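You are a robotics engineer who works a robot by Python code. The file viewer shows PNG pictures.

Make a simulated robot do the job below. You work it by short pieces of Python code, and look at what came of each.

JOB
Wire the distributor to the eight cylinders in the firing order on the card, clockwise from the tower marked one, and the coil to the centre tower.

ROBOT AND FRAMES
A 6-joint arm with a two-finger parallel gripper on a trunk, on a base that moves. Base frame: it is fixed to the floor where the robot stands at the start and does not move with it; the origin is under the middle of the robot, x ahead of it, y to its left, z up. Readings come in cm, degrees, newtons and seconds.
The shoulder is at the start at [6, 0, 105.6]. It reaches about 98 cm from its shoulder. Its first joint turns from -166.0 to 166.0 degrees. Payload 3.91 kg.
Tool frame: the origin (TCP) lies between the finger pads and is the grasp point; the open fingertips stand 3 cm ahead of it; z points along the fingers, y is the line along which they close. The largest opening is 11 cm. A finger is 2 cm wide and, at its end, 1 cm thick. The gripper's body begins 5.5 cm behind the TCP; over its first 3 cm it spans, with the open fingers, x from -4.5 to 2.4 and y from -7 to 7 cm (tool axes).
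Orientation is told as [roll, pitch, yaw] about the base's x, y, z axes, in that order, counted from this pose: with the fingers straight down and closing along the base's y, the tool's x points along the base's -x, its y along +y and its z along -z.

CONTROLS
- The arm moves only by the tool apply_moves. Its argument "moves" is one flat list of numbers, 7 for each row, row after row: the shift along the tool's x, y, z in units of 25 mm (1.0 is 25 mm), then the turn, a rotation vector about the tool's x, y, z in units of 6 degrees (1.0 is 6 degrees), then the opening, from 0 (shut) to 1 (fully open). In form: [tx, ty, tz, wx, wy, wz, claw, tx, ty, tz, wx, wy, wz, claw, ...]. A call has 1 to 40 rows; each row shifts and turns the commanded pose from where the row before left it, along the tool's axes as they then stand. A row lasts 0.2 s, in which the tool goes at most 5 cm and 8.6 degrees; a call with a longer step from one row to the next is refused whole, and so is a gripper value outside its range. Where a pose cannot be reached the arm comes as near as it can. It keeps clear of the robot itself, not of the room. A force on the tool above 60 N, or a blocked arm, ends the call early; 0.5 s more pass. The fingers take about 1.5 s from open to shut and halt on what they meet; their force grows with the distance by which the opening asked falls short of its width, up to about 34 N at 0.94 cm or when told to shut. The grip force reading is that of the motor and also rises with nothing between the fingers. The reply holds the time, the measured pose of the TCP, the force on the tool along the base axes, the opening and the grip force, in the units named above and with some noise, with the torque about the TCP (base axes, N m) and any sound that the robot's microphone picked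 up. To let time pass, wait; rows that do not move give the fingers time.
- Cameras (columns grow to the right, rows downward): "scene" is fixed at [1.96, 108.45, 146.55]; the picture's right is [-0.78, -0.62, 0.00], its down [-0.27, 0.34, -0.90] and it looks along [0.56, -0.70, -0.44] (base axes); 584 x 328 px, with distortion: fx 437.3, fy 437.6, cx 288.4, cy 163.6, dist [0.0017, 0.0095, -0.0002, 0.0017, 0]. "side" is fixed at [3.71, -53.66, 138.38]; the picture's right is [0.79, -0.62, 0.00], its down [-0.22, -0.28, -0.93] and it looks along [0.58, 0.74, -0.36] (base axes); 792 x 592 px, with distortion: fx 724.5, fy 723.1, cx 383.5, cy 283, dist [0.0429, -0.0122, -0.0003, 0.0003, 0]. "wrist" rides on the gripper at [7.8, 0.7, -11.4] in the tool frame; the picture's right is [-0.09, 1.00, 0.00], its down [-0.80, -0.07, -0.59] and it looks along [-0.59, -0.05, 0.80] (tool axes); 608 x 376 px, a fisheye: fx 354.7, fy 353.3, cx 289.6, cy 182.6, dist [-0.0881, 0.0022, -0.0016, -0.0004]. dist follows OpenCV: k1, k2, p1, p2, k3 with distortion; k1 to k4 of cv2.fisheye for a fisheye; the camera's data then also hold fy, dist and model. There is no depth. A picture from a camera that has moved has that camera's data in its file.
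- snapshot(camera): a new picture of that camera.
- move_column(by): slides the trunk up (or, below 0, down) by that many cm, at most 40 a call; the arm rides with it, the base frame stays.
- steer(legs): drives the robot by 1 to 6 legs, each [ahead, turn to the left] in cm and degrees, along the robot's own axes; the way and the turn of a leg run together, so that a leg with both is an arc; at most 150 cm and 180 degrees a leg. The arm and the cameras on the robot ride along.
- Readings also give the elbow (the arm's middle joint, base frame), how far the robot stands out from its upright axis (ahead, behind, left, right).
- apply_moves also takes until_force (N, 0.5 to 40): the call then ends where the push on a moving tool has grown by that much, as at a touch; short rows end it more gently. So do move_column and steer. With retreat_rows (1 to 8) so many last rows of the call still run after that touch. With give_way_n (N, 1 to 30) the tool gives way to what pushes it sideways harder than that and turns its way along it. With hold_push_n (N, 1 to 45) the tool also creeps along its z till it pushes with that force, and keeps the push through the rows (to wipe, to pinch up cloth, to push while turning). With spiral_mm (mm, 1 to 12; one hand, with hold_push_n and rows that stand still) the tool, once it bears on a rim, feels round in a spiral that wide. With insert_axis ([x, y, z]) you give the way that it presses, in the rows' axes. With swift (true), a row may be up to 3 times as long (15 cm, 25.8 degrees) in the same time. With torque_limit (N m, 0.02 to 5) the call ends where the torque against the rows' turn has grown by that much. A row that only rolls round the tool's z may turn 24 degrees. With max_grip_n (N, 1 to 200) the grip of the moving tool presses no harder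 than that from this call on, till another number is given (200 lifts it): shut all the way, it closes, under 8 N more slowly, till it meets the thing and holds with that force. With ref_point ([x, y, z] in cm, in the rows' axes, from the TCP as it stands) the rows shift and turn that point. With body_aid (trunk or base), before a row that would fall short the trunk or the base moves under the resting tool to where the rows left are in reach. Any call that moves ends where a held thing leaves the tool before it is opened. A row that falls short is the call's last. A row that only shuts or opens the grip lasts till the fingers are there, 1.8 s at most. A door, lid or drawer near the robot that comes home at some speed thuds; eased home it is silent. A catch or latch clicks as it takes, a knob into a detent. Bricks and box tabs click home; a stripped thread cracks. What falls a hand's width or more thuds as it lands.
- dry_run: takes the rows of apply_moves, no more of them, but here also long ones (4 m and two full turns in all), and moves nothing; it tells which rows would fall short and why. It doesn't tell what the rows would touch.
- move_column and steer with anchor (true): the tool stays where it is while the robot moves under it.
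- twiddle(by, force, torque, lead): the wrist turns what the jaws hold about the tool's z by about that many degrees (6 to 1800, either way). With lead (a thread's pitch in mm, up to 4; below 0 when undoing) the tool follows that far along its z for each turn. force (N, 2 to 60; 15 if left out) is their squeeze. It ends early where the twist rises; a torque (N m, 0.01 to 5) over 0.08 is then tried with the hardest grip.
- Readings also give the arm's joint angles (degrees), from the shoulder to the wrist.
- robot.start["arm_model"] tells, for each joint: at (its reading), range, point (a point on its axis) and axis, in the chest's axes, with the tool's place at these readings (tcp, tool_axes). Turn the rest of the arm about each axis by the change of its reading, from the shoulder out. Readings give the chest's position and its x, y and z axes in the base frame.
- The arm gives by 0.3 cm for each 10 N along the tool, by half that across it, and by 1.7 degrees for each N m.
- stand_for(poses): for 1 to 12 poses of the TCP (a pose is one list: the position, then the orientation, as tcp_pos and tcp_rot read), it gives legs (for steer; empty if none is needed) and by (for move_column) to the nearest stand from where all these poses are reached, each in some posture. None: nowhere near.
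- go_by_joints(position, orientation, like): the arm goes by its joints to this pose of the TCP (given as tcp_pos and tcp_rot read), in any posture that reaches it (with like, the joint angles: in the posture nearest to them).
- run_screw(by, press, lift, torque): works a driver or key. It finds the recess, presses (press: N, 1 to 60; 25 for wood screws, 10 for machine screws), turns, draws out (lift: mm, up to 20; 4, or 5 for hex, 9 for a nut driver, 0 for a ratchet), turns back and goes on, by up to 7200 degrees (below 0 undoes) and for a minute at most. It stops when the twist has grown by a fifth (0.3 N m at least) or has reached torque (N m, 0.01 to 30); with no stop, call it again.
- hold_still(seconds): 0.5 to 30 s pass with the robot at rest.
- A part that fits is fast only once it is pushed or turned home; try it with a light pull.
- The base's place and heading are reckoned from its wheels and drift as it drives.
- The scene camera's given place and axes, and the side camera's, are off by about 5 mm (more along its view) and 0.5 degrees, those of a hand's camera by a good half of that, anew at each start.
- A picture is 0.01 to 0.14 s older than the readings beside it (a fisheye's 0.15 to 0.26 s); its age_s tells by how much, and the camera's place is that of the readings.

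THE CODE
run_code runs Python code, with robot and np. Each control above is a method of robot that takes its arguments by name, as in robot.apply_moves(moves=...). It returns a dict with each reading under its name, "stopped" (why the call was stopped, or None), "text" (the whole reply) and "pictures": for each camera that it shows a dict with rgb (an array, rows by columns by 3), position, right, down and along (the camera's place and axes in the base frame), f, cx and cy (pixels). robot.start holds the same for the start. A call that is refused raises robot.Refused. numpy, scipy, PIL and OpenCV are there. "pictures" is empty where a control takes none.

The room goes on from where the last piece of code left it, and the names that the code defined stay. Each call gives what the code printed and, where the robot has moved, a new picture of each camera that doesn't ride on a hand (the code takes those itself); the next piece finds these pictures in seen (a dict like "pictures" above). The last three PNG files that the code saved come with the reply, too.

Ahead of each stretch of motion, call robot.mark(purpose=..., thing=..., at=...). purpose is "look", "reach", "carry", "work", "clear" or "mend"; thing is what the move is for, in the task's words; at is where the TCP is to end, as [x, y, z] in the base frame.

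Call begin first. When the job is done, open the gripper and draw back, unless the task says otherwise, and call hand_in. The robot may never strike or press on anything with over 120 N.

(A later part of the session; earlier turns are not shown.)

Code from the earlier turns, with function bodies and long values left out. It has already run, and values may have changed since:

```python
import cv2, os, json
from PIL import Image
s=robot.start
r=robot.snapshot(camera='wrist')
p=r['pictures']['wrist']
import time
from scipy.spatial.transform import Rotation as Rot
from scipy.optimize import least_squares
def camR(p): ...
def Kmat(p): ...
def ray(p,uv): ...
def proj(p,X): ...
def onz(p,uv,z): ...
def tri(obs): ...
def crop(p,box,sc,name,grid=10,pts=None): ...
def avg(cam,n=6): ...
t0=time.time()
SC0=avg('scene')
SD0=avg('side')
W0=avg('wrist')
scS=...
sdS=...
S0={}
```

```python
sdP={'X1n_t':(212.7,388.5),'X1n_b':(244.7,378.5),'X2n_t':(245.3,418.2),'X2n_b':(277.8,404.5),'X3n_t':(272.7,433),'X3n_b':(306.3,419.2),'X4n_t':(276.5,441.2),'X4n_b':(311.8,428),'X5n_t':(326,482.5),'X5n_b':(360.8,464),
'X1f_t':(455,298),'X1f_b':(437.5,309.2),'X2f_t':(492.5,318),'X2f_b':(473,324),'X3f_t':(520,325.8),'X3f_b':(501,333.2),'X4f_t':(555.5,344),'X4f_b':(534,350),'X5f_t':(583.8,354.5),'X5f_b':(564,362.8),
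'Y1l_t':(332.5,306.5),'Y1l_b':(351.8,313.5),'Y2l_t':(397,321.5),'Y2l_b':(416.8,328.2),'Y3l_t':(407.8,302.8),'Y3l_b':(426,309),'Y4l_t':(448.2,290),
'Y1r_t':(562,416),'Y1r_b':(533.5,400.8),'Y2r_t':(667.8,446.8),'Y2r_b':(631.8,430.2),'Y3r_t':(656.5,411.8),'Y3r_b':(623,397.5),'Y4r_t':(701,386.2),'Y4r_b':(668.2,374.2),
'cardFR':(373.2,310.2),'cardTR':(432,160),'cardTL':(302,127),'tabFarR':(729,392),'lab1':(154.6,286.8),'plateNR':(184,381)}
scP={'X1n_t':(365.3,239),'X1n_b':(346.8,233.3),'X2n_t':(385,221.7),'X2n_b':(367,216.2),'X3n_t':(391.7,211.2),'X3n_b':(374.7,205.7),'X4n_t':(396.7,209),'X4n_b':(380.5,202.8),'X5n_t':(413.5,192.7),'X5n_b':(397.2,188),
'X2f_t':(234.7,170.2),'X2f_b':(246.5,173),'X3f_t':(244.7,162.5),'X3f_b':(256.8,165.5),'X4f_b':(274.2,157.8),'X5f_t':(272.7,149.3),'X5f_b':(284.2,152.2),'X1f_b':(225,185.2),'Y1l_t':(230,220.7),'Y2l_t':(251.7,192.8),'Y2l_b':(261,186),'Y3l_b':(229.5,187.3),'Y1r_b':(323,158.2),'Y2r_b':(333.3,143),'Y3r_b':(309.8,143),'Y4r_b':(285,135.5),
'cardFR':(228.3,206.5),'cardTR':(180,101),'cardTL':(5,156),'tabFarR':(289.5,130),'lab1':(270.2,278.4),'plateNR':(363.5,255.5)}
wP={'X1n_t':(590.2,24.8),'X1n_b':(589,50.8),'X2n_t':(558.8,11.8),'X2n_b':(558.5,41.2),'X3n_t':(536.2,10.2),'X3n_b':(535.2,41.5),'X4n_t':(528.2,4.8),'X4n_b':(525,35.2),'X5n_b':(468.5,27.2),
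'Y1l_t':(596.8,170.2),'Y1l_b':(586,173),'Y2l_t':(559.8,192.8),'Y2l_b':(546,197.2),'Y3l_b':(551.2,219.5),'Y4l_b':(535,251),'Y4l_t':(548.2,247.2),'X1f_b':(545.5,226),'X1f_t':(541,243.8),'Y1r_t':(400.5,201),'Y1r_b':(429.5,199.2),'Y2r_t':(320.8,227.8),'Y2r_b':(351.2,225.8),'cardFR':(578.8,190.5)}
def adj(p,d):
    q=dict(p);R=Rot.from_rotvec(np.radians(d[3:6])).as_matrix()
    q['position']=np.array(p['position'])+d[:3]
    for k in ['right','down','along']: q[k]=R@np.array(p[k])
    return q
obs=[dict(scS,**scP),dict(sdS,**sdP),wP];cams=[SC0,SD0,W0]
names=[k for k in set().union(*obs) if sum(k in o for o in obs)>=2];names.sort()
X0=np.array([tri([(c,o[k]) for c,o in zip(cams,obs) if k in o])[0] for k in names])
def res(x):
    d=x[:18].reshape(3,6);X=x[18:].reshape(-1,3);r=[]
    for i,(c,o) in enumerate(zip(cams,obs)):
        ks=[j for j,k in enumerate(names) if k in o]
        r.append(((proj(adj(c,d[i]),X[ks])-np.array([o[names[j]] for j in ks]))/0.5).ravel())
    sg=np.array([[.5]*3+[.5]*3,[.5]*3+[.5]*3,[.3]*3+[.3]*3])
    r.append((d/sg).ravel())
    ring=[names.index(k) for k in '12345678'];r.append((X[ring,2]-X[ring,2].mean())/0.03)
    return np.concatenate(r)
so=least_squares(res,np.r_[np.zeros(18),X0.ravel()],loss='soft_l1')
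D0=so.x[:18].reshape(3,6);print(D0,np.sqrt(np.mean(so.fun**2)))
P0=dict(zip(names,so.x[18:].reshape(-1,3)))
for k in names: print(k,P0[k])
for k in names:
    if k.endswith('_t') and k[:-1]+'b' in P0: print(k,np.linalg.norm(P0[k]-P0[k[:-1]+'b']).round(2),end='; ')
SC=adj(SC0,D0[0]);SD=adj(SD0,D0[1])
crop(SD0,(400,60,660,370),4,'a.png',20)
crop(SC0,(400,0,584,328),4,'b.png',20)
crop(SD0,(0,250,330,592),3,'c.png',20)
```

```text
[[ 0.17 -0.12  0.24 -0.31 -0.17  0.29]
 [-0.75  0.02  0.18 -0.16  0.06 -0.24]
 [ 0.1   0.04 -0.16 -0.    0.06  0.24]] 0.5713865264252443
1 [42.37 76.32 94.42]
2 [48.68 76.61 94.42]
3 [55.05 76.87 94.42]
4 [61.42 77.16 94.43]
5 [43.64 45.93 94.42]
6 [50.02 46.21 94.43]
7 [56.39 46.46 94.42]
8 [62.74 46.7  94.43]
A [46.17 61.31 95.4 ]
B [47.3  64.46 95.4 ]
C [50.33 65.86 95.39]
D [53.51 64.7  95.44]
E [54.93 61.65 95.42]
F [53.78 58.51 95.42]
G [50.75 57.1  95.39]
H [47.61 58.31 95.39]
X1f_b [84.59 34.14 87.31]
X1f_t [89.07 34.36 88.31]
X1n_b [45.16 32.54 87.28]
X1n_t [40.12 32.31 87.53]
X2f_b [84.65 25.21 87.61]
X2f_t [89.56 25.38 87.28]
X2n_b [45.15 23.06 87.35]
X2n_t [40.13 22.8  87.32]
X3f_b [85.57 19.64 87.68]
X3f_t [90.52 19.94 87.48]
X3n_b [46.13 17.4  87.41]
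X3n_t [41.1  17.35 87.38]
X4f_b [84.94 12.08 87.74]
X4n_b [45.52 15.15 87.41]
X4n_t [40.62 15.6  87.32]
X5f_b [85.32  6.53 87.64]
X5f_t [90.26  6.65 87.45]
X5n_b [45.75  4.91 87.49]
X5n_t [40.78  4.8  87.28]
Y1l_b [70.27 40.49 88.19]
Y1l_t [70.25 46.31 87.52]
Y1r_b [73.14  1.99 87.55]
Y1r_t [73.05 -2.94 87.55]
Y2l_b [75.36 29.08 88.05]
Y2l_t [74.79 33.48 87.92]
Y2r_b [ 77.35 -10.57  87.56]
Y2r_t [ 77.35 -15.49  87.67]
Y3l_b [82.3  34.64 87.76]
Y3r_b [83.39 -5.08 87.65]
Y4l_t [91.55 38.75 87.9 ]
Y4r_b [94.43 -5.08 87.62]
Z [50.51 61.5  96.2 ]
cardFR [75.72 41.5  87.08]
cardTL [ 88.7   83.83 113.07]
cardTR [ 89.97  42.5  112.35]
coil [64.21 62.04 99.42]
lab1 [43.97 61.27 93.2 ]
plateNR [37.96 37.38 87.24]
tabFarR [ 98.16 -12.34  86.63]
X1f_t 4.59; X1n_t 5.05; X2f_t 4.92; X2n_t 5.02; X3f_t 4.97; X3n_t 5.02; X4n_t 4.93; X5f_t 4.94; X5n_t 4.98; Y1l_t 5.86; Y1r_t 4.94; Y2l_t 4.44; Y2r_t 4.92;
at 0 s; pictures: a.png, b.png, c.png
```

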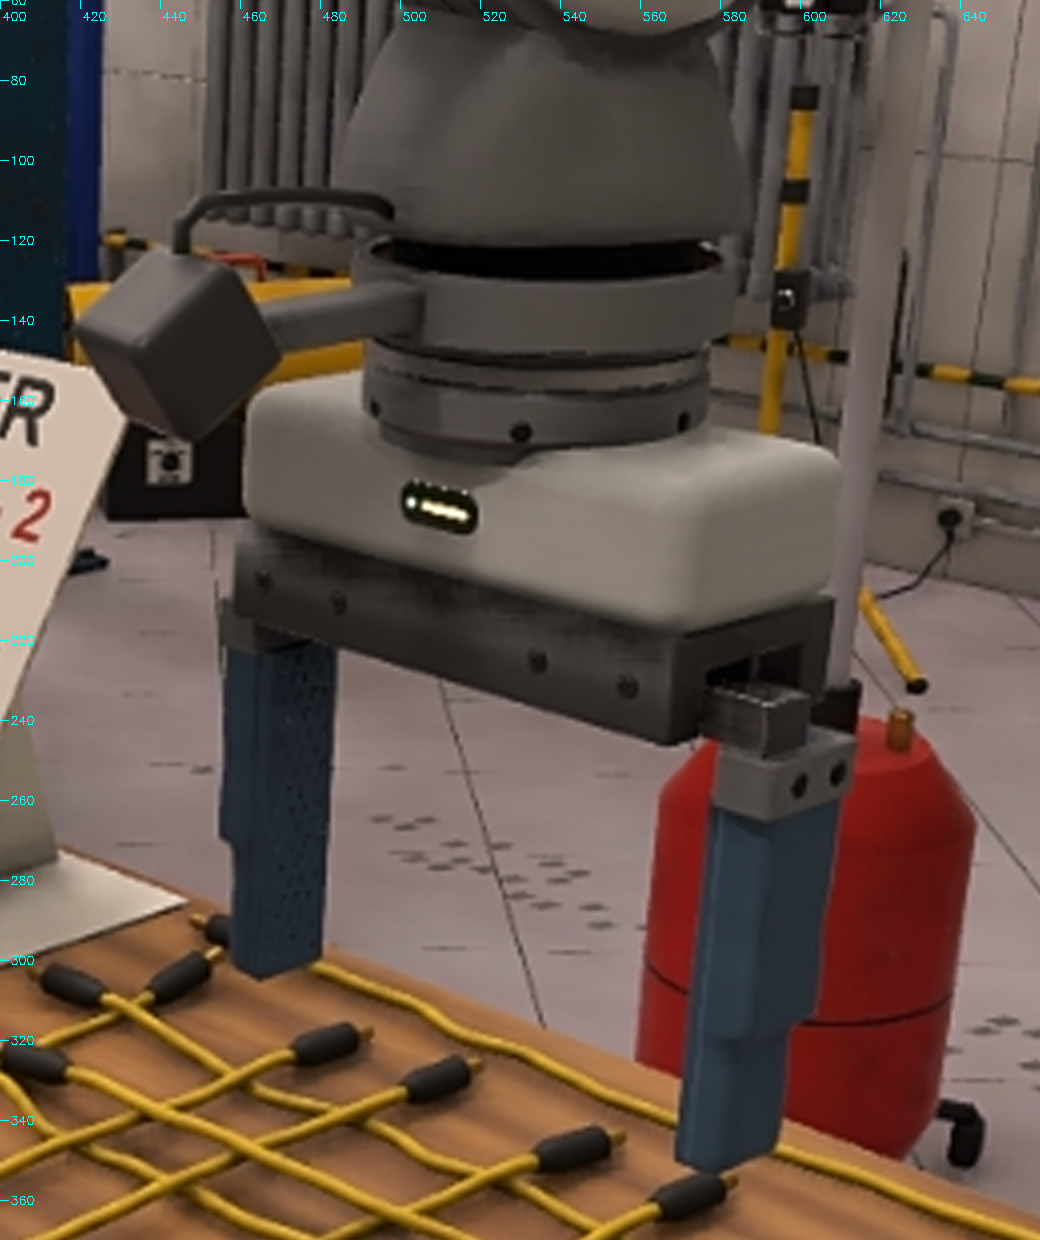

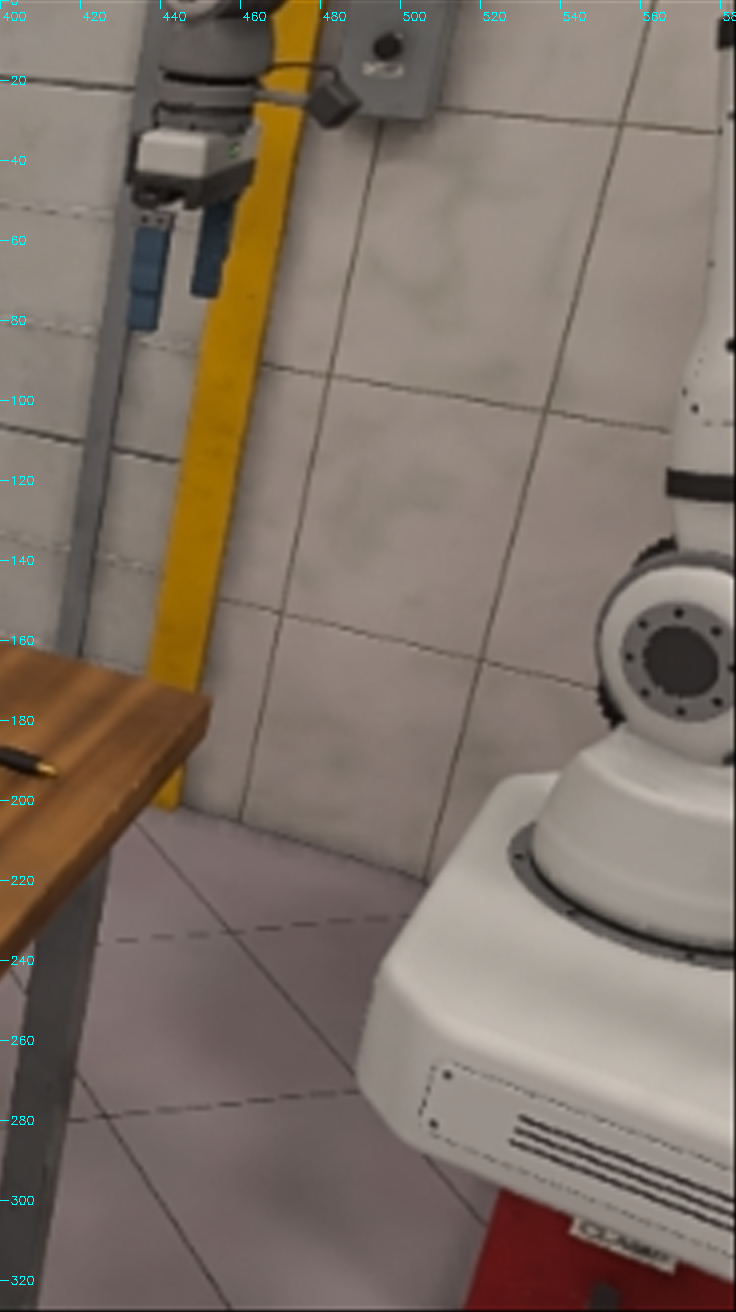

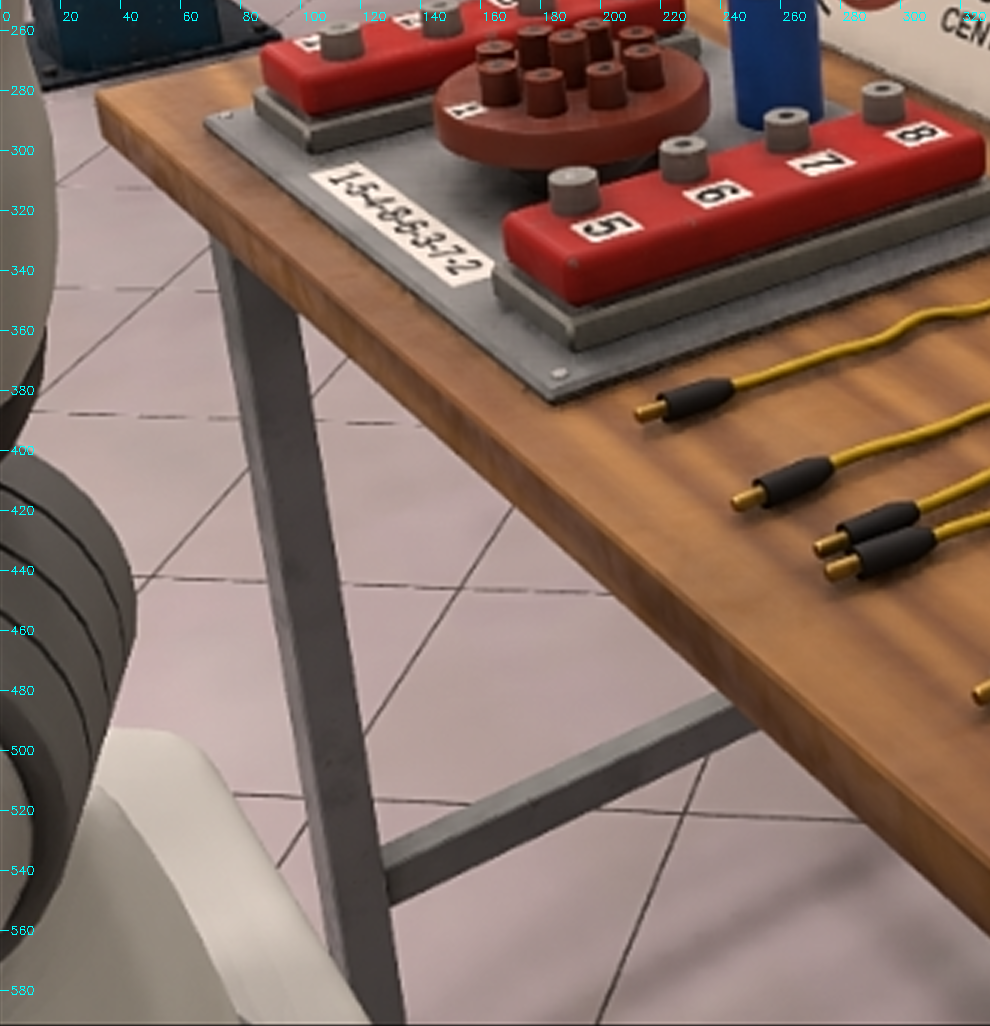

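```python
ZT=86.7
print('table',onz(SD,(32.5,280),ZT),onz(SD,(330,545),ZT),onz(SD,(729,392),ZT),onz(SC,(452.5,174),ZT),onz(SC,(289.5,130),ZT),onz(SD,(240,238),ZT))
print('plat',onz(SC,(495,243),89.6),onz(SC,(527,195),89.6),onz(SD,(60,495),89.6),onz(SD,(36,493),89.6),onz(SD,(123,591),89.6), onz(SC,(490,268),85))
print('card',onz(SD,(446.5,285.5),ZT+.2),onz(SC,(79,298),ZT),onz(SC,(31,262.5),ZT))
print('cap',onz(SC,(203,272),93.2),onz(SC,(284,268),93.2),'bank',onz(SC,(235,214),92.8),onz(SC,(345.5,240),92.8),onz(SD,(190,338),92.8),onz(SD,(327,294),92.8))
AM=robot.start['arm_model']
JI=[0,1,3,4,5,6]
q_at=np.array(AM['at'])[JI];q_pt=np.array(AM['point'])[JI];q_ax=np.array(AM['axis'])[JI];q_ax/=np.linalg.norm(q_ax,axis=1)[:,None];q_rg=np.array(AM['range'])[JI]
T_tcp=np.array(AM['tcp']);T_R=np.array(AM['tool_axes']).T
def rodr(a,t):
    K=np.array([[0,-a[2],a[1]],[a[2],0,-a[0]],[-a[1],a[0],0]]);return np.eye(3)+np.sin(t)*K+(1-np.cos(t))*K@K
def fk(q,full=False):
    R=np.eye(3);t=np.zeros(3);axs=[];pts=[]
    for i in range(6):
        axs.append(R@q_ax[i]);pts.append(R@q_pt[i]+t)
        Ri=rodr(q_ax[i],np.radians(q[i]-q_at[i]));t=t+R@(q_pt[i]-Ri@q_pt[i]);R=R@Ri
    if full: return R@T_tcp+t,R@T_R,np.array(axs),np.array(pts)
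    return R@T_tcp+t,R@T_R
def ik(p,R,q0,it=60):
    q=np.array(q0,float)
    for n in range(it):
        pp,RR,axs,pts=fk(q,True)
        e=np.r_[(p-pp)/30,Rot.from_matrix(R@RR.T).as_rotvec()]
        if np.linalg.norm(e)<2e-4: break
        J=np.r_[np.cross(axs,pp-pts).T/30,axs.T]
        dq=np.degrees(np.linalg.solve(J.T@J+1e-4*np.eye(6),J.T@e));m=np.abs(dq).max()
        q=np.clip(q+dq*min(1,20/m),q_rg[:,0],q_rg[:,1])
    return q,np.linalg.norm(e)
R0=np.diag([-1.,1,-1])
def R_of(rpy): return Rot.from_euler('xyz',rpy,degrees=True).as_matrix()@R0
def rpy_of(R): return Rot.from_matrix(R@R0.T).as_euler('xyz',degrees=True)
def Rz(a): return Rot.from_euler('z',a,degrees=True).as_matrix()
def Ry(a): return Rot.from_euler('y',a,degrees=True).as_matrix()
def Rt(az,tilt):
    # az: direction in which the camera side (tool x) faces; tilt>0: fingers lean toward az (camera on top), tilt<0: camera beneath
    return Rz(az-180)@Ry(tilt)@R0
print(Rt(180,45), rpy_of(Rt(180,45)))
print(q_pt,np.linalg.norm(q_pt[2]-q_pt[1]),np.linalg.norm(q_pt[4]-q_pt[2]))
```

```text
table [32.3  96.03 86.7 ] [35.72 -3.37 86.7 ] [ 98.03 -12.39  86.7 ] [ 37.09 -14.59  86.7 ] [ 98.15 -12.29  86.7 ] [77.78 95.77 86.7 ]
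plat [16.18 18.46 89.6 ] [15.87 -8.85 89.6 ] [15.87 17.96 89.6 ] [14.01 19.9  89.6 ] [16.29  0.47 89.6 ] [15.48 21.45 85.  ]
card [94.67 42.57 86.9 ] [74.31 82.96 86.7 ] [92.73 83.94 86.7 ]
cap [55.01 67.74 93.2 ] [43.96 57.37 93.2 ] bank [65.14 49.23 92.8 ] [39.96 41.94 92.8 ] [40.31 39.21 92.8 ] [65.67 41.12 92.8 ]
[[-0.71  0.   -0.71]
 [ 0.    1.    0.  ]
 [ 0.71  0.   -0.71]] [ 0. 45.  0.]
[[  5.99   0.   -15.98]
 [  5.99   0.     0.02]
 [ 12.94  -3.07  39.47]
 [ 24.31  -8.09  39.33]
 [ 46.15 -17.74  31.41]
 [ 46.15 -17.74  24.41]] 40.17499097697471 37.18973783182667
at 0 s; pictures: none, as the robot has not moved
```

```python
def tipz(tip,R): return np.array(tip)-3*R[:,2]
poses={}
def addp(n,tip,az,tilt):
    R=Rt(az,tilt);poses[n]=(tipz(tip,R),R)
addp('Y2l',(75,31.3,88),95,45);addp('Y4l',(92.5,36,87.5),75,45);addp('Y1l',(70.3,43,88),90,45);addp('Y3l',(82,37,88),92,45)
for k,y in [('X1f',34.3),('X2f',25.3),('X5f',6.6)]: addp(k,(87,y,87.5),12,45)
for k,y in [('X1n',32.4),('X5n',4.8)]: addp(k,(43,y,87.5),180,45)
for k in 'ACEG': addp('t'+k,P0[k]+[0,0,1.1],180,-45)
for k in '58': addp('c'+k,P0[k]+[0,0,1.1],-80,-55)
addp('c5b',P0['5']+[0,0,1.1],-135,-55)
for k in '134': addp('c'+k,P0[k]+[0,0,1.1],135,-55)
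addp('c1b',P0['1']+[0,0,1.1],100,-55)
addp('coil',P0['coil']+[0,0,1.1],95,-45)
addp('s1',(43,24,87.5),-105,35);addp('s2',(68,26,87.5),-65,35)
def solve(p,R,base,hz):
    Rb=Rz(base[2]);pc=Rb.T@(p-np.array([base[0],base[1],hz]));Rc=Rb.T@R
    best=None
    for j7 in (-120,0,120):
        q,e=ik(pc,Rc,[-np.degrees(np.arctan2(pc[1],pc[0]-6)),20,95,0,65,j7])
        if best is None or e<best[1]-1e-3: best=(q,e)
    return best
for base,hz in [((12,28,0),118),((12,28,0),110),((8,33,0),112)]:
    print(base,hz)
    for n,(p,R) in poses.items():
        q,e=solve(p,R,base,hz);print('  ',n,q.round(0),'' if e<1e-3 else 'FAIL %.2f'%e)
print(robot.stand_for(poses=[list(poses[k][0])+list(rpy_of(poses[k][1])) for k in ['Y2l','Y4l','X5f','tA','c4','c1','coil','s1','c5']]))
```

```text
(12, 28, 0) 118
   Y2l [13. 61. 86. 50. 61. 36.] 
   Y4l [ 7. 75. 54. 55. 58. 64.] 
   Y1l [  2.  55. 103.  68.  50.  29.] 
   Y3l [ 7. 67. 73. 52. 62. 46.] 
   X1f [  -3.   56.  101.  -16.  -23. -172.] 
   X2f [   7.   57.  101.  -33.  -25. -163.] 
   X5f [ 25.  61.  90. 108.  27.  42.] 
   X1n [ -6.  51. 122.   5.  52.   1.] 
   X5n [ 29.  53. 112. -24.  59.  -9.] 
   tA [ -71.   34.  137. -100.   43.  167.] 
   tC [-67.  37. 127. -96.  41. 157.] 
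   tE [-59.  36. 130.  73. -39. -19.] 
   tG [-61.  33. 140.  68. -42.  -9.] 
   c5 [  2.  40. 145.  82.  54. 172.] FAIL 0.03
   c8 [   0.   47.  113.   67.   61. -157.] 
   c5b [ -14.   40.  147.  150.   82. -172.] FAIL 0.77
   c1 [-80.  59.  81. -43.  82. 148.] 
   c3 [-69.  64.  70. -49.  81. 139.] 
   c4 [-65.  68.  61. -51.  81. 133.] 
   c1b [-73.  70.  58. -23. 103. 158.] 
   coil [-48.  57.  70. -31.  88. 145.] 
   s1 [-18.  44. 143. -67.  32.  11.] 
   s2 [-13.  49. 117. -81.  35. -26.] 
(12, 28, 0) 110
   Y2l [13. 53. 89. 48. 65. 41.] 
   Y4l [ 7. 67. 58. 53. 61. 68.] 
   Y1l [  2.  46. 106.  63.  52.  37.] 
   Y3l [ 7. 58. 76. 50. 65. 51.] 
   X1f [  -3.   47.  105.  -22.  -17. -165.] 
   X2f [   7.   47.  104.  -43.  -19. -152.] 
   X5f [25. 52. 93. 96. 25. 55.] 
   X1n [ -6.  39. 125.   5.  61.   2.] 
   X5n [ 29.  43. 115. -22.  65. -12.] 
   tA [-71.  21. 137. -86.  42. 148.] 
   tC [-67.  26. 127. -83.  41. 140.] 
   tE [-59.  24. 130. -92.  37. 142.] 
   tG [-61.  19. 140. -97.  39. 151.] 
   c5 [   2.   24.  147.   72.   57. -170.] FAIL 0.01
   c8 [   0.   37.  114.   63.   64. -149.] 
   c5b [ -20.  -32.  147.  140.   33. -160.] FAIL 1.43
   c1 [-80.  51.  83. -42.  87. 144.] 
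   c3 [-69.  56.  72. -48.  85. 134.] 
   c4 [-65.  60.  63. -51.  85. 128.] 
   c1b [-73.  62.  60. -23. 108. 156.] 
   coil [-48.  51.  68. -31.  94. 141.] 
   s1 [-18.  29. 146. -51.  38.  -7.] 
   s2 [-13.  38. 119. -69.  37. -40.] 
(8, 33, 0) 112
   Y2l [16. 60. 76. 44. 71. 43.] 
   Y4l [10. 79. 35. 49. 70. 76.] 
   Y1l [ 7. 52. 96. 57. 56. 40.] 
   Y3l [10. 67. 61. 47. 72. 54.] 
   X1f [   2.   52.   96.  -40.  -16. -151.] 
   X2f [ 11.  53.  93. 119.  18.  43.] 
   X5f [28. 60. 78. 81. 27. 70.] 
   X1n [  1.  44. 118.  -1.  63.  -0.] 
   X5n [ 32.  50. 102. -23.  70. -15.] 
   tA [ -61.   22.  142. -102.   39.  158.] 
   tC [-59.  26. 132. -97.  38. 149.] 
   tE [-50.  26. 133.  72. -35. -29.] 
   tG [-50.  21. 143.  65. -37. -19.] 
   c5 [  10.   30.  140.   64.   59. -169.] 
   c8 [   6.   43.  106.   58.   68. -148.] 
   c5b [   4.   16.  147.  131.   59. -172.] FAIL 0.74
   c1 [-75.  49.  92. -46.  79. 147.] 
   c3 [-64.  54.  80. -52.  78. 137.] 
   c4 [-60.  58.  71. -54.  78. 130.] 
   c1b [-68.  59.  71. -26. 100. 155.] 
   coil [-43.  51.  71. -34.  89. 139.] 
   s1 [ -7.  34. 141. -61.  37.  -9.] 
   s2 [ -6.  43. 113. -73.  35. -43.] 
{'stopped': None, 'text': 'legs: [[0.0, 68.2], [40.39, 0.0], [0.0, -68.2]]\nby: -20.0', 'legs': [[0.0, 68.2], [40.39, 0.0], [0.0, -68.2]], 'by': -20.0, 'pictures': {}}
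at 0 s; pictures: scene, side
```

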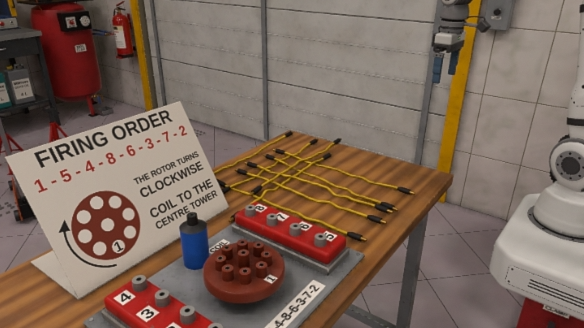

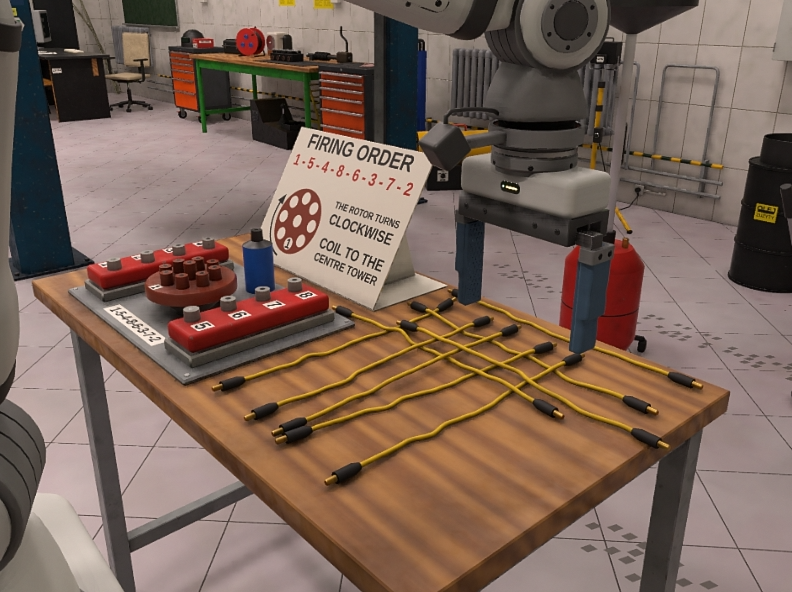

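```python
addp('X1f',(87,34.3,87.5),8,45);addp('X2f',(87,25.3,87.5),8,45);addp('X5f',(87,6.6,87.5),8,45)
addp('c5b',P0['5']+[0,0,1.1],-110,-50)
def solve2(p,R,base,hz):
    Rb=Rz(base[2]);pc=Rb.T@(p-np.array([base[0],base[1],hz]));Rc=Rb.T@R
    best=None
    for j4,j7 in ((0,0),(-50,120),(50,-120)):
        q,e=ik(pc,Rc,[-np.degrees(np.arctan2(pc[1],pc[0]-6)),20,95,j4,65,j7],30)
        m=min(np.min(q-q_rg[:,0]),np.min(q_rg[:,1]-q),q[4]-5,q[2]-20) if e<1e-3 else -99
        if best is None or m>best[1]: best=(q,m)
    return best
for hz in (92,99,105.5):
  for bx in (8,12):
    for by in (22,28,34):
        ms={n:solve2(p,R,(bx,by,0),hz)[1] for n,(p,R) in poses.items()}
        w=sorted(ms,key=ms.get)[:6];print(hz,bx,by,[(k,int(ms[k])) for k in w])
for n,(p,R) in poses.items(): print(n,solve2(p,R,(10,28,0),96)[0].round(0))
```

```text
92 8 22 [('c4', -99), ('c1b', -99), ('coil', -99), ('c5b', 2), ('X1f', 2), ('X2f', 4)]
92 8 28 [('c1b', -99), ('coil', -99), ('c5b', 1), ('X1f', 3), ('X2f', 7), ('s1', 12)]
92 8 34 [('c1b', -99), ('c5b', 1), ('X1f', 5), ('coil', 7), ('Y4l', 8), ('s1', 10)]
92 12 22 [('c5b', -99), ('c1b', -99), ('coil', -99), ('X1f', 0), ('X2f', 1), ('c4', 4)]
92 12 28 [('c5b', -99), ('c1b', -99), ('X1f', 0), ('coil', 2), ('X2f', 5), ('s1', 6)]
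92 12 34 [('c5b', -99), ('c1b', -99), ('X1f', 3), ('s1', 4), ('c5', 8), ('coil', 9)]
99 8 22 [('c5b', -99), ('c1b', -99), ('coil', -99), ('X1f', -3), ('c4', -3), ('X2f', 0)]
99 8 28 [('c5b', -99), ('c1b', -99), ('X1f', -2), ('X2f', 4), ('coil', 7), ('c5', 8)]
99 8 34 [('c5b', -99), ('X1f', 2), ('c1b', 5), ('s1', 6), ('tG', 7), ('tA', 8)]
99 12 22 [('c5b', -99), ('c1b', -99), ('X1f', 0), ('coil', 1), ('X2f', 1), ('c5', 2)]
99 12 28 [('c5b', -99), ('c1b', -99), ('X1f', 0), ('c5', 2), ('s1', 2), ('X2f', 5)]
99 12 34 [('c5b', -99), ('s1', 0), ('X1f', 3), ('c5', 3), ('tG', 3), ('tA', 5)]
105.5 8 22 [('c5b', -99), ('c1b', -99), ('X1f', -11), ('coil', 3), ('X2f', 3), ('c4', 6)]
105.5 8 28 [('c5b', -99), ('c1b', 2), ('X1f', 2), ('X2f', 6), ('c5', 6), ('s1', 7)]
105.5 8 34 [('c5b', -99), ('tG', 3), ('X1f', 4), ('tA', 4), ('s1', 5), ('c5', 7)]
105.5 12 22 [('c5b', -99), ('c1b', -99), ('X1f', -16), ('c5', 0), ('s1', 4), ('X2f', 6)]
105.5 12 28 [('c5', -99), ('c5b', -99), ('X1f', -17), ('s1', 1), ('c1b', 3), ('tG', 7)]
105.5 12 34 [('tG', -99), ('c5b', -99), ('s1', -99), ('c5', 1), ('tA', 2), ('X1f', 8)]
Y2l [12. 42. 84. 44. 76. 53.]
Y4l [ 6. 60. 49. 48. 70. 82.]
Y1l [  2.  33. 101.  53.  62.  55.]
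Y3l [ 7. 49. 70. 46. 76. 63.]
X1f [ -4.  34. 100.  68.   3. 109.]
X2f [  5.  34. 100.  79.  10.  92.]
X5f [24. 40. 90. 65. 24. 93.]
X1n [ -6.  22. 121.   4.  81.   3.]
X5n [ 28.  28. 111. -20.  83. -18.]
tA [-68.   4. 129. -63.  47. 113.]
tC [-65.  11. 120. -62.  46. 109.]
tE [-56.   9. 122. -65.  40. 106.]
tG [-58.   2. 132. -67.  41. 109.]
c5 [   2.    2.  140.   59.   70. -140.]
c8 [   0.   24.  107.   57.   74. -130.]
c5b [  -3.  -14.  147.   73.   48. -123.]
c1 [-78.  41.  78. -44.  97. 133.]
c3 [-68.  47.  66. -49.  94. 122.]
c4 [-63.  53.  56. -51.  93. 116.]
c1b [-71.  54.  53. -28. 115. 147.]
coil [-47.  47.  54. -34. 109. 130.]
s1 [-16.   6. 140. -35.  59. -34.]
s2 [-12.  23. 113. -50.  47. -66.]
at 0 s; pictures: none, as the robot has not moved
```

```python
robot.mark(purpose='reach',thing='first lead (stand between the leads and the engine)',at=[54,13,108])
r=robot.steer(legs=[[0,90],[23,0],[12.6,-90]]);print(r['text'])
if not r['stopped']:
    r=robot.move_column(by=-8.5);print(r['text'])
LAST=r
W1=avg('wrist',3)
Image.fromarray(W1['rgb']).resize((1216,752),Image.LANCZOS).save('w.png')
```

```text
t: 9.8
tcp_pos: [55.69, 16.47, 116.39]
tcp_rot: [-0.1, -0.1, 1.4]
ft_force: [1.2, 0.5, 0.0]
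wrist_torque: [-0.04, 0.01, -0.01]
opening: 11.0
grip_force: 0.1
joint angles: [23.9, 5.5, 0.0, 102.9, -0.1, 71.4, -23.9]
elbow: [21.73, 30.41, 145.28]
trunk travel left (down, up): [-48.1, 12.9]
robot x, y, heading: [9.22, 33.02, 1.4]
stands out: [51.3, 26.0, 26.3, 26.3]
chest position: [9.11, 33.13, 105.45]
chest axes: [[0.9997, 0.0257, -0.0006], [-0.0257, 0.9997, -0.0001], [0.0006, 0.0001, 1.0]]
t: 11.4
tcp_pos: [55.62, 16.33, 108.02]
tcp_rot: [-0.1, -0.2, 1.4]
ft_force: [-0.1, 1.1, 0.1]
wrist_torque: [0.01, 0.04, 0.01]
opening: 11.0
grip_force: 0.2
joint angles: [23.9, 5.4, 0.0, 102.8, -0.1, 71.6, -23.9]
elbow: [22.06, 30.33, 136.24]
trunk travel left (down, up): [-39.6, 21.4]
robot x, y, heading: [9.21, 33.02, 1.3]
stands out: [51.3, 26.0, 26.3, 26.3]
chest position: [9.08, 33.11, 97.06]
chest axes: [[0.9997, 0.025, -0.0001], [-0.025, 0.9997, 0.0], [0.0001, 0.0, 1.0]]
at 11 s; pictures: scene, side, w.png
```

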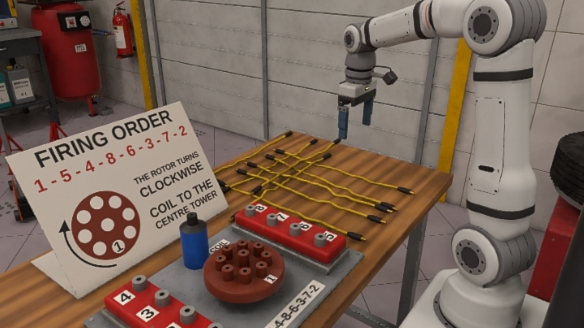

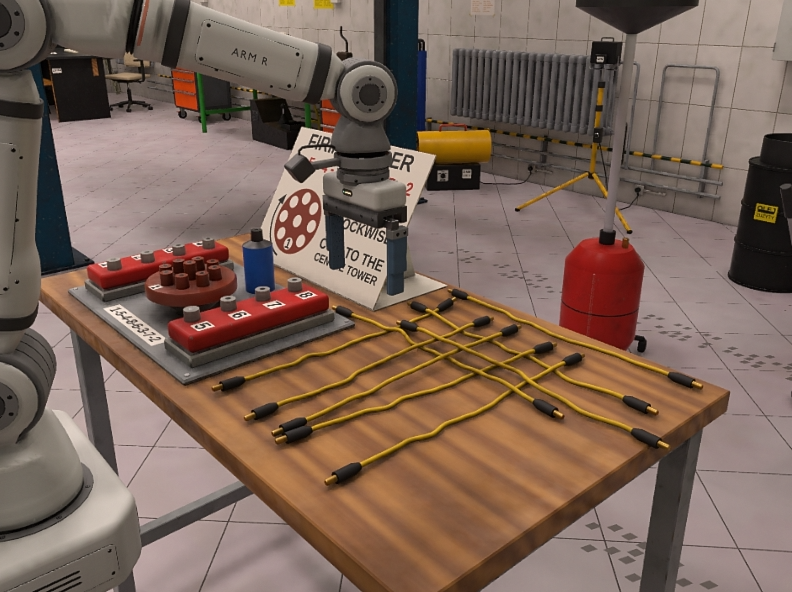

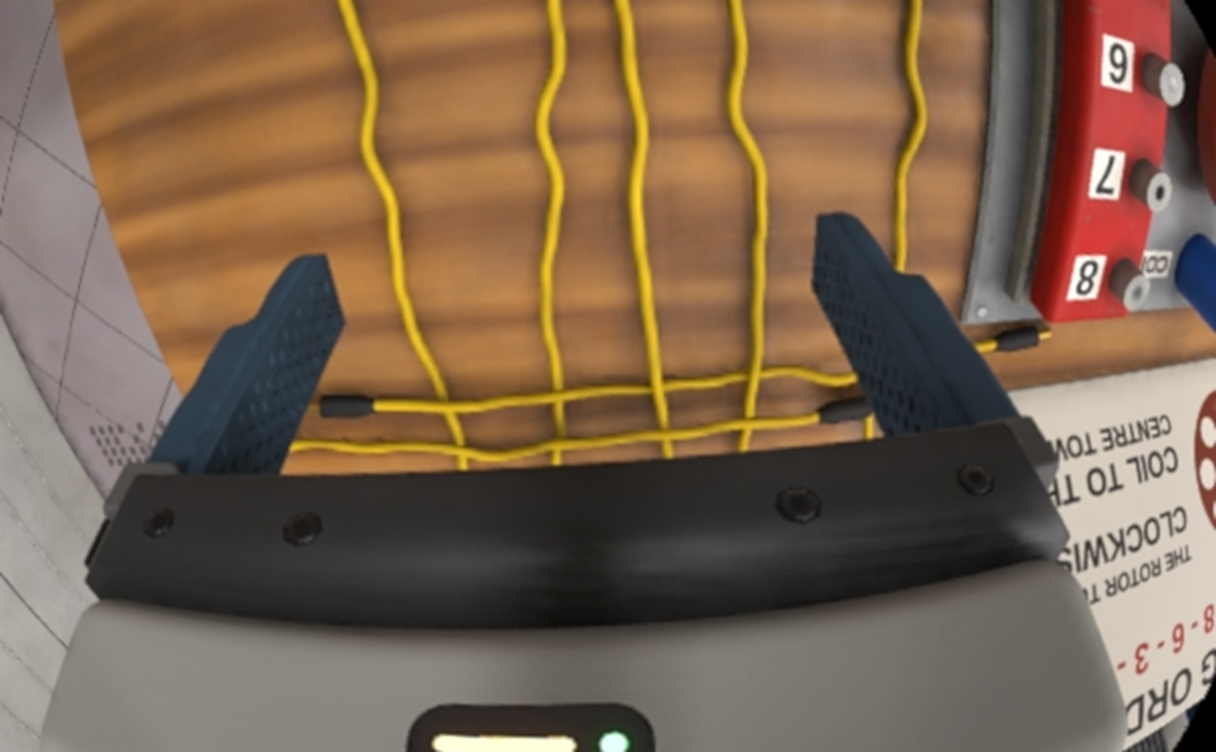

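```python
from scipy.interpolate import PchipInterpolator, CubicSpline
# nominal camera in the tool frame
pt=np.array(robot.start['tcp_pos']);w=robot.start['pictures']['wrist']
print('cam in tool',R0.T@(w['position']-pt),camR(w)@R0)
def cur():
    return np.array(LAST['tcp_pos'],float),R_of(LAST['tcp_rot'])
def aztilt(R):
    y=R[:,1];az=np.degrees(np.arctan2(y[1],y[0]))+90
    a=np.array([np.cos(np.radians(az)),np.sin(np.radians(az)),0])
    return az,np.degrees(np.arctan2(R[:,2]@a,-R[2,2]))
AZ=[180.]
def state():
    p,R=cur();az,t=aztilt(R);az+=360*round((AZ[0]-az)/360)
    return p+3*R[:,2],az,t
OPEN=[1.0]
def plan(wps,vl=3.0,va=6.5,al=1.2,aa=2.6,Rend=None):
    # wps: (fingertip xyz, az, tilt, opening cm or None); smooth path through them
    p0,Rc=cur();tip,az,t=state()
    P=[np.r_[tip,az,t]];O=[OPEN[0]]
    for w in wps:
        P.append(np.r_[w[0],w[1],w[2]]);O.append(O[-1] if len(w)<4 or w[3] is None else w[3]/11)
    P=np.array(P,float)
    d=np.maximum(np.linalg.norm(np.diff(P[:,:3],axis=0),axis=1)/vl,np.linalg.norm(np.diff(P[:,3:],axis=0),axis=1)/va)+1e-3
    s=np.r_[0,np.cumsum(d)];f=PchipInterpolator(s,P) if len(P)>2 else (lambda u:P[0]+np.multiply.outer(np.array(u)/s[-1],P[1]-P[0]))
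    e0=Rot.from_matrix(Rt(az,t).T@Rc).as_rotvec()
    e1=np.zeros(3) if Rend is None else Rot.from_matrix(Rt(P[-1,3],P[-1,4]).T@Rend).as_rotvec()
    def pose(u):
        v=f(u);R=Rt(v[3],v[4])@Rot.from_rotvec(e0*max(0,1-u/s[1])+e1*max(0,(u-s[-2])/(s[-1]-s[-2]))).as_matrix()
        return v[:3]-3*R[:,2],R
    U=np.linspace(0,s[-1],300);PS=[pose(u) for u in U]
    c=np.array([max(np.linalg.norm(b[0]-a[0])/vl,np.degrees(Rot.from_matrix(a[1].T@b[1]).magnitude())/va) for a,b in zip(PS,PS[1:])]);C=np.r_[0,np.cumsum(c+1e-9)]
    L=C[-1];n=1
    while True:
        v=np.minimum(1,np.minimum(np.arange(1,n+1),np.arange(n,0,-1))*0.38)
        if v.sum()>=L: break
        n+=1
    us=np.interp(np.cumsum(v)/v.sum()*L,C,U)
    rows=[];pp,RR=p0,Rc;out=[]
    for u in us:
        p,R=pose(u);o=float(np.interp(u,s,O))
        rows.append(np.r_[RR.T@(p-pp)/2.5,np.degrees(Rot.from_matrix(RR.T@R).as_rotvec())/6,o]);pp,RR=p,R;out.append((p,R))
    return dict(rows=np.array(rows),poses=out,az=P[-1,3],o=O[-1])
def chk(pl,verbose=True,dry=True):
    Rc=np.array(LAST['chest axes']).T;pc=np.array(LAST['chest position']);q=np.array(LAST['joint angles'])[JI];Q=[q];E=[]
    for p,R in pl['poses']:
        q,e=ik(Rc.T@(p-pc),Rc.T@R,q);Q.append(q);E.append(e)
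    Q=np.array(Q)
    print('rows',len(pl['rows']),'qmin',Q.min(0).round(),'qmax',Q.max(0).round(),'maxstep',np.abs(np.diff(Q,axis=0)).max(0).round(),'end',Q[-1].round(),'ikerr %.3f'%max(E))
    if dry and len(pl['rows'])<=40: print(robot.dry_run(moves=pl['rows'].ravel().tolist())['text'])
    return Q
def brief(r):
    tip,az,t=state()
    print('t',r['t'],'tip',tip,'az %.1f tilt %.1f'%(az,t),'F',r['ft_force'],'open',r['opening'],'grip',r['grip_force'],'q',r['joint angles'],'stopped',r['stopped'])
    known=('t:','tcp_','ft_force','wrist_torque','opening','grip_force','joint angles','elbow','trunk travel','robot x','stands out','chest ')
    ex=[l for l in r['text'].split('\n') if not l.startswith(known)]
    if ex: print('  >>',ex)
def run(pl,**kw):
    global LAST
    rows=pl['rows'];k=int(np.ceil(len(rows)/40))
    for part in np.array_split(rows,k):
        r=robot.apply_moves(moves=part.ravel().tolist(),**kw);LAST=r
        if r['stopped']: break
    AZ[0]=pl['az'];OPEN[0]=pl['o'];brief(r)
    if not r['stopped']:
        p,R=cur();print('  err',p-pl['poses'][-1][0],np.degrees(Rot.from_matrix(R@pl['poses'][-1][1].T).as_rotvec()))
    return r
print(state())
R=Rt(97,45);g=np.array([75.1,31.0,88.1])
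pl=plan([(g-R[:,2]*7+[0,0,4],97,45,4.0)])
Q=chk(pl)
```

```text
cam in tool [  7.74   0.56 -11.49] [[-0.09  1.    0.  ]
 [-0.8  -0.07 -0.59]
 [-0.59 -0.05  0.8 ]]
(array([ 55.63,  16.33, 105.02]), np.float64(181.39965093450405), np.float64(-0.20000060922741622))
rows 17 qmin [ 19.   5.  64.  -1.  72. -24.] qmax [ 24.  45. 103.  39.  99.  57.] maxstep [1. 3. 4. 4. 3. 7.] end [22. 45. 65. 39. 94. 57.] ikerr 0.000
every row is in reach
at 11 s; pictures: scene, side
```

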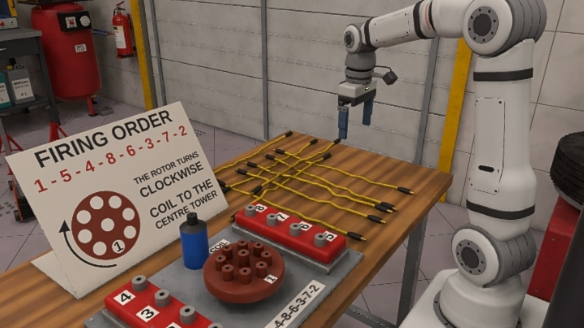

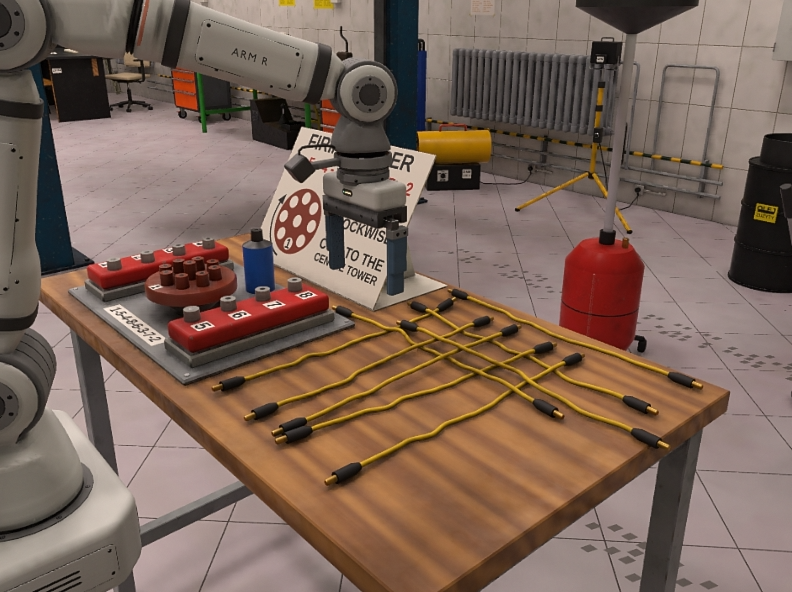

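```python
SD1=avg('side',2);SC1=avg('scene',2);ST1=LAST
robot.mark(purpose='reach',thing='first lead, plug for the distributor',at=pl['poses'][-1][0].tolist())
r=run(pl)
W2=avg('wrist',4);SD2=avg('side',2);SC2=avg('scene',2);ST2=LAST
crop(W2,(0,0,608,376),2.5,'w.png',50)
```

```text
t 15.7 tip [75.88 26.23 96.92] az 97.2 tilt 45.0 F [0.3, -0.4, 0.9] open 3.99 grip 0.1 q [21.9, 45.0, 0.0, 64.8, 38.9, 93.8, 56.5] stopped None
  >> ["joints allow a turn about the tool's z of: [110.0, -220.0]"]
  err [ 0.18  0.15 -0.13] [ 0.01 -0.07  0.23]
at 16 s; pictures: scene, side, w.png
```

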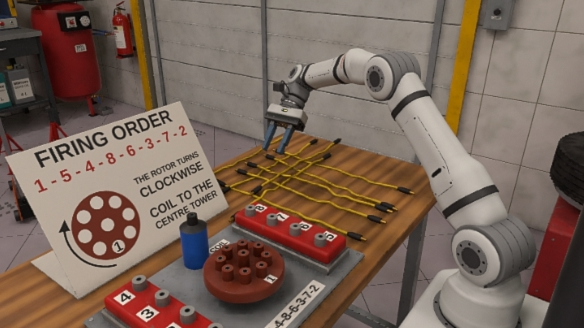

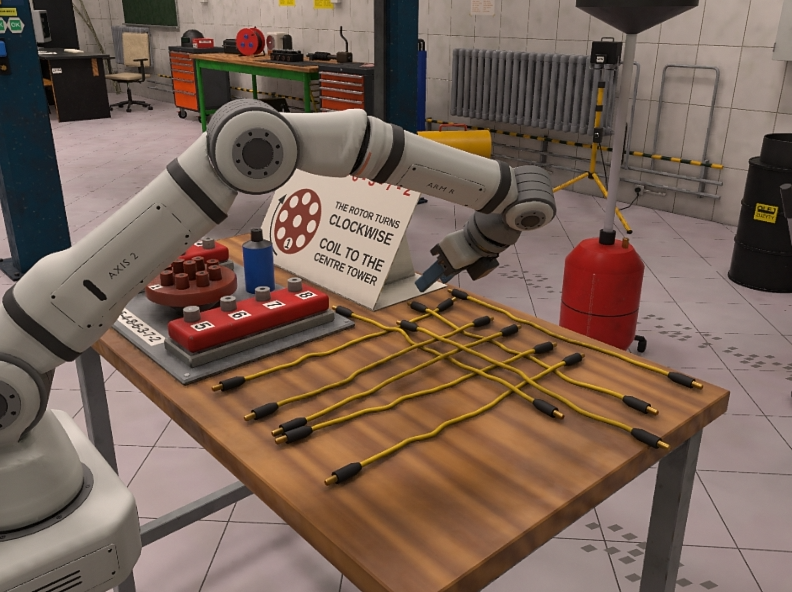

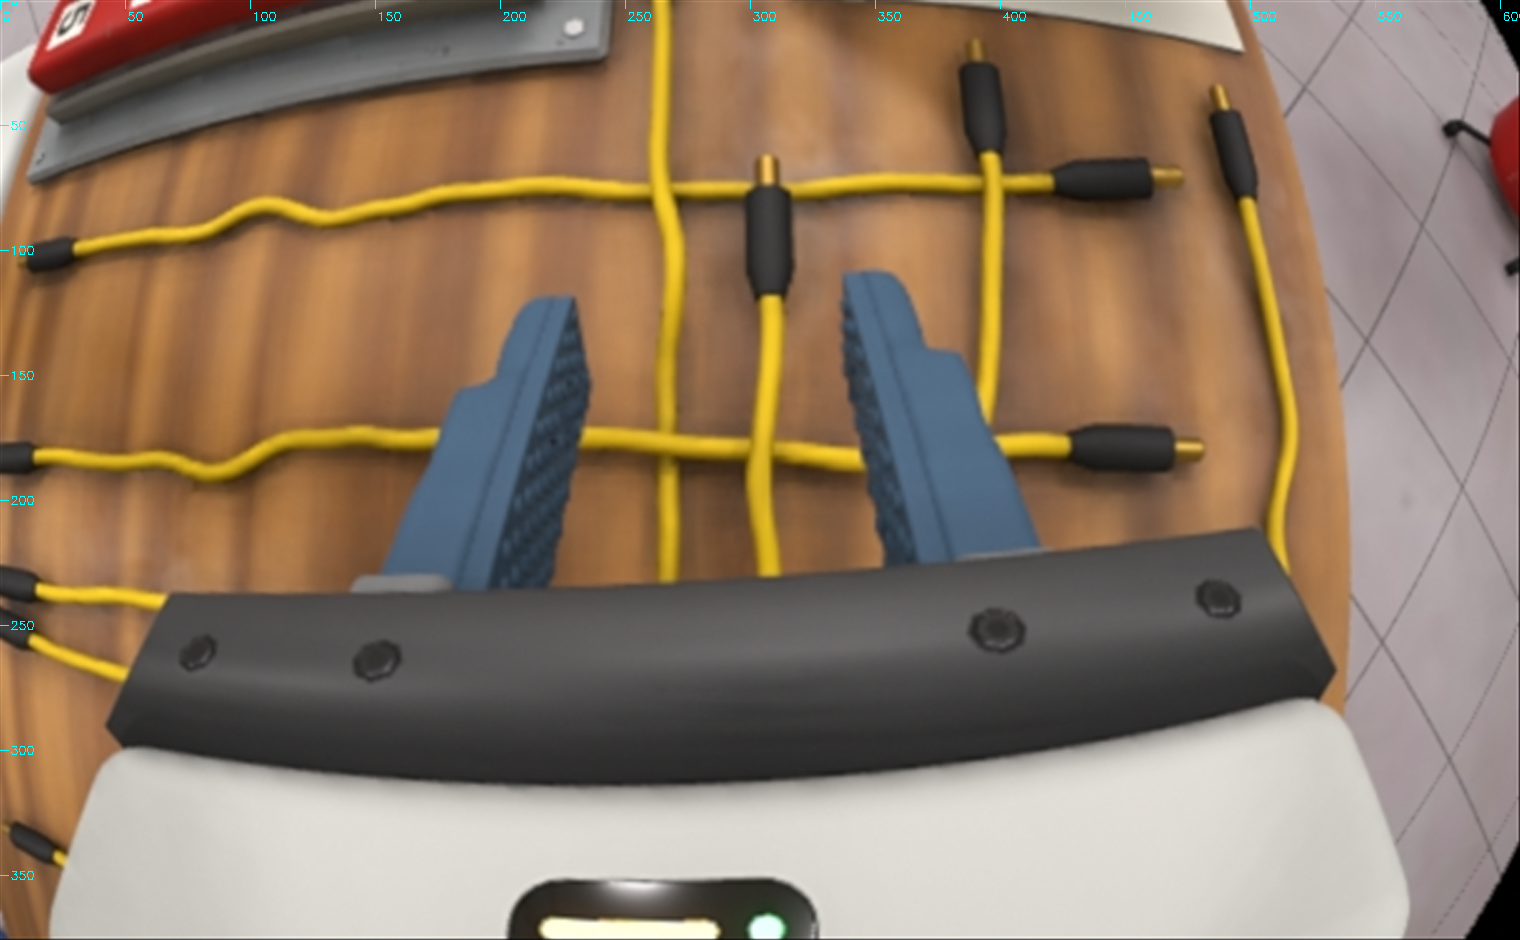

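```python
crop(W2,(200,0,510,200),5,'a.png',20,pts=proj(W2,[P0[k] for k in ['Y2l_t','Y2l_b','X1f_t','X1f_b','X2f_t','X2f_b','Y3l_b','Y4l_t']]))
crop(W1,(380,0,608,230),5,'b.png',20,pts=proj(W1,[P0[k] for k in ['6','7','8','Y1l_b','Y2l_b']]))
a=crop(SD2,(400,190,540,310),6,None,20);b=crop(SD1,(310,200,430,320),6,None,20)
Image.fromarray(np.hstack([a,b])).save('c.png')
```

```text
at 16 s; pictures: a.png, b.png, c.png
```

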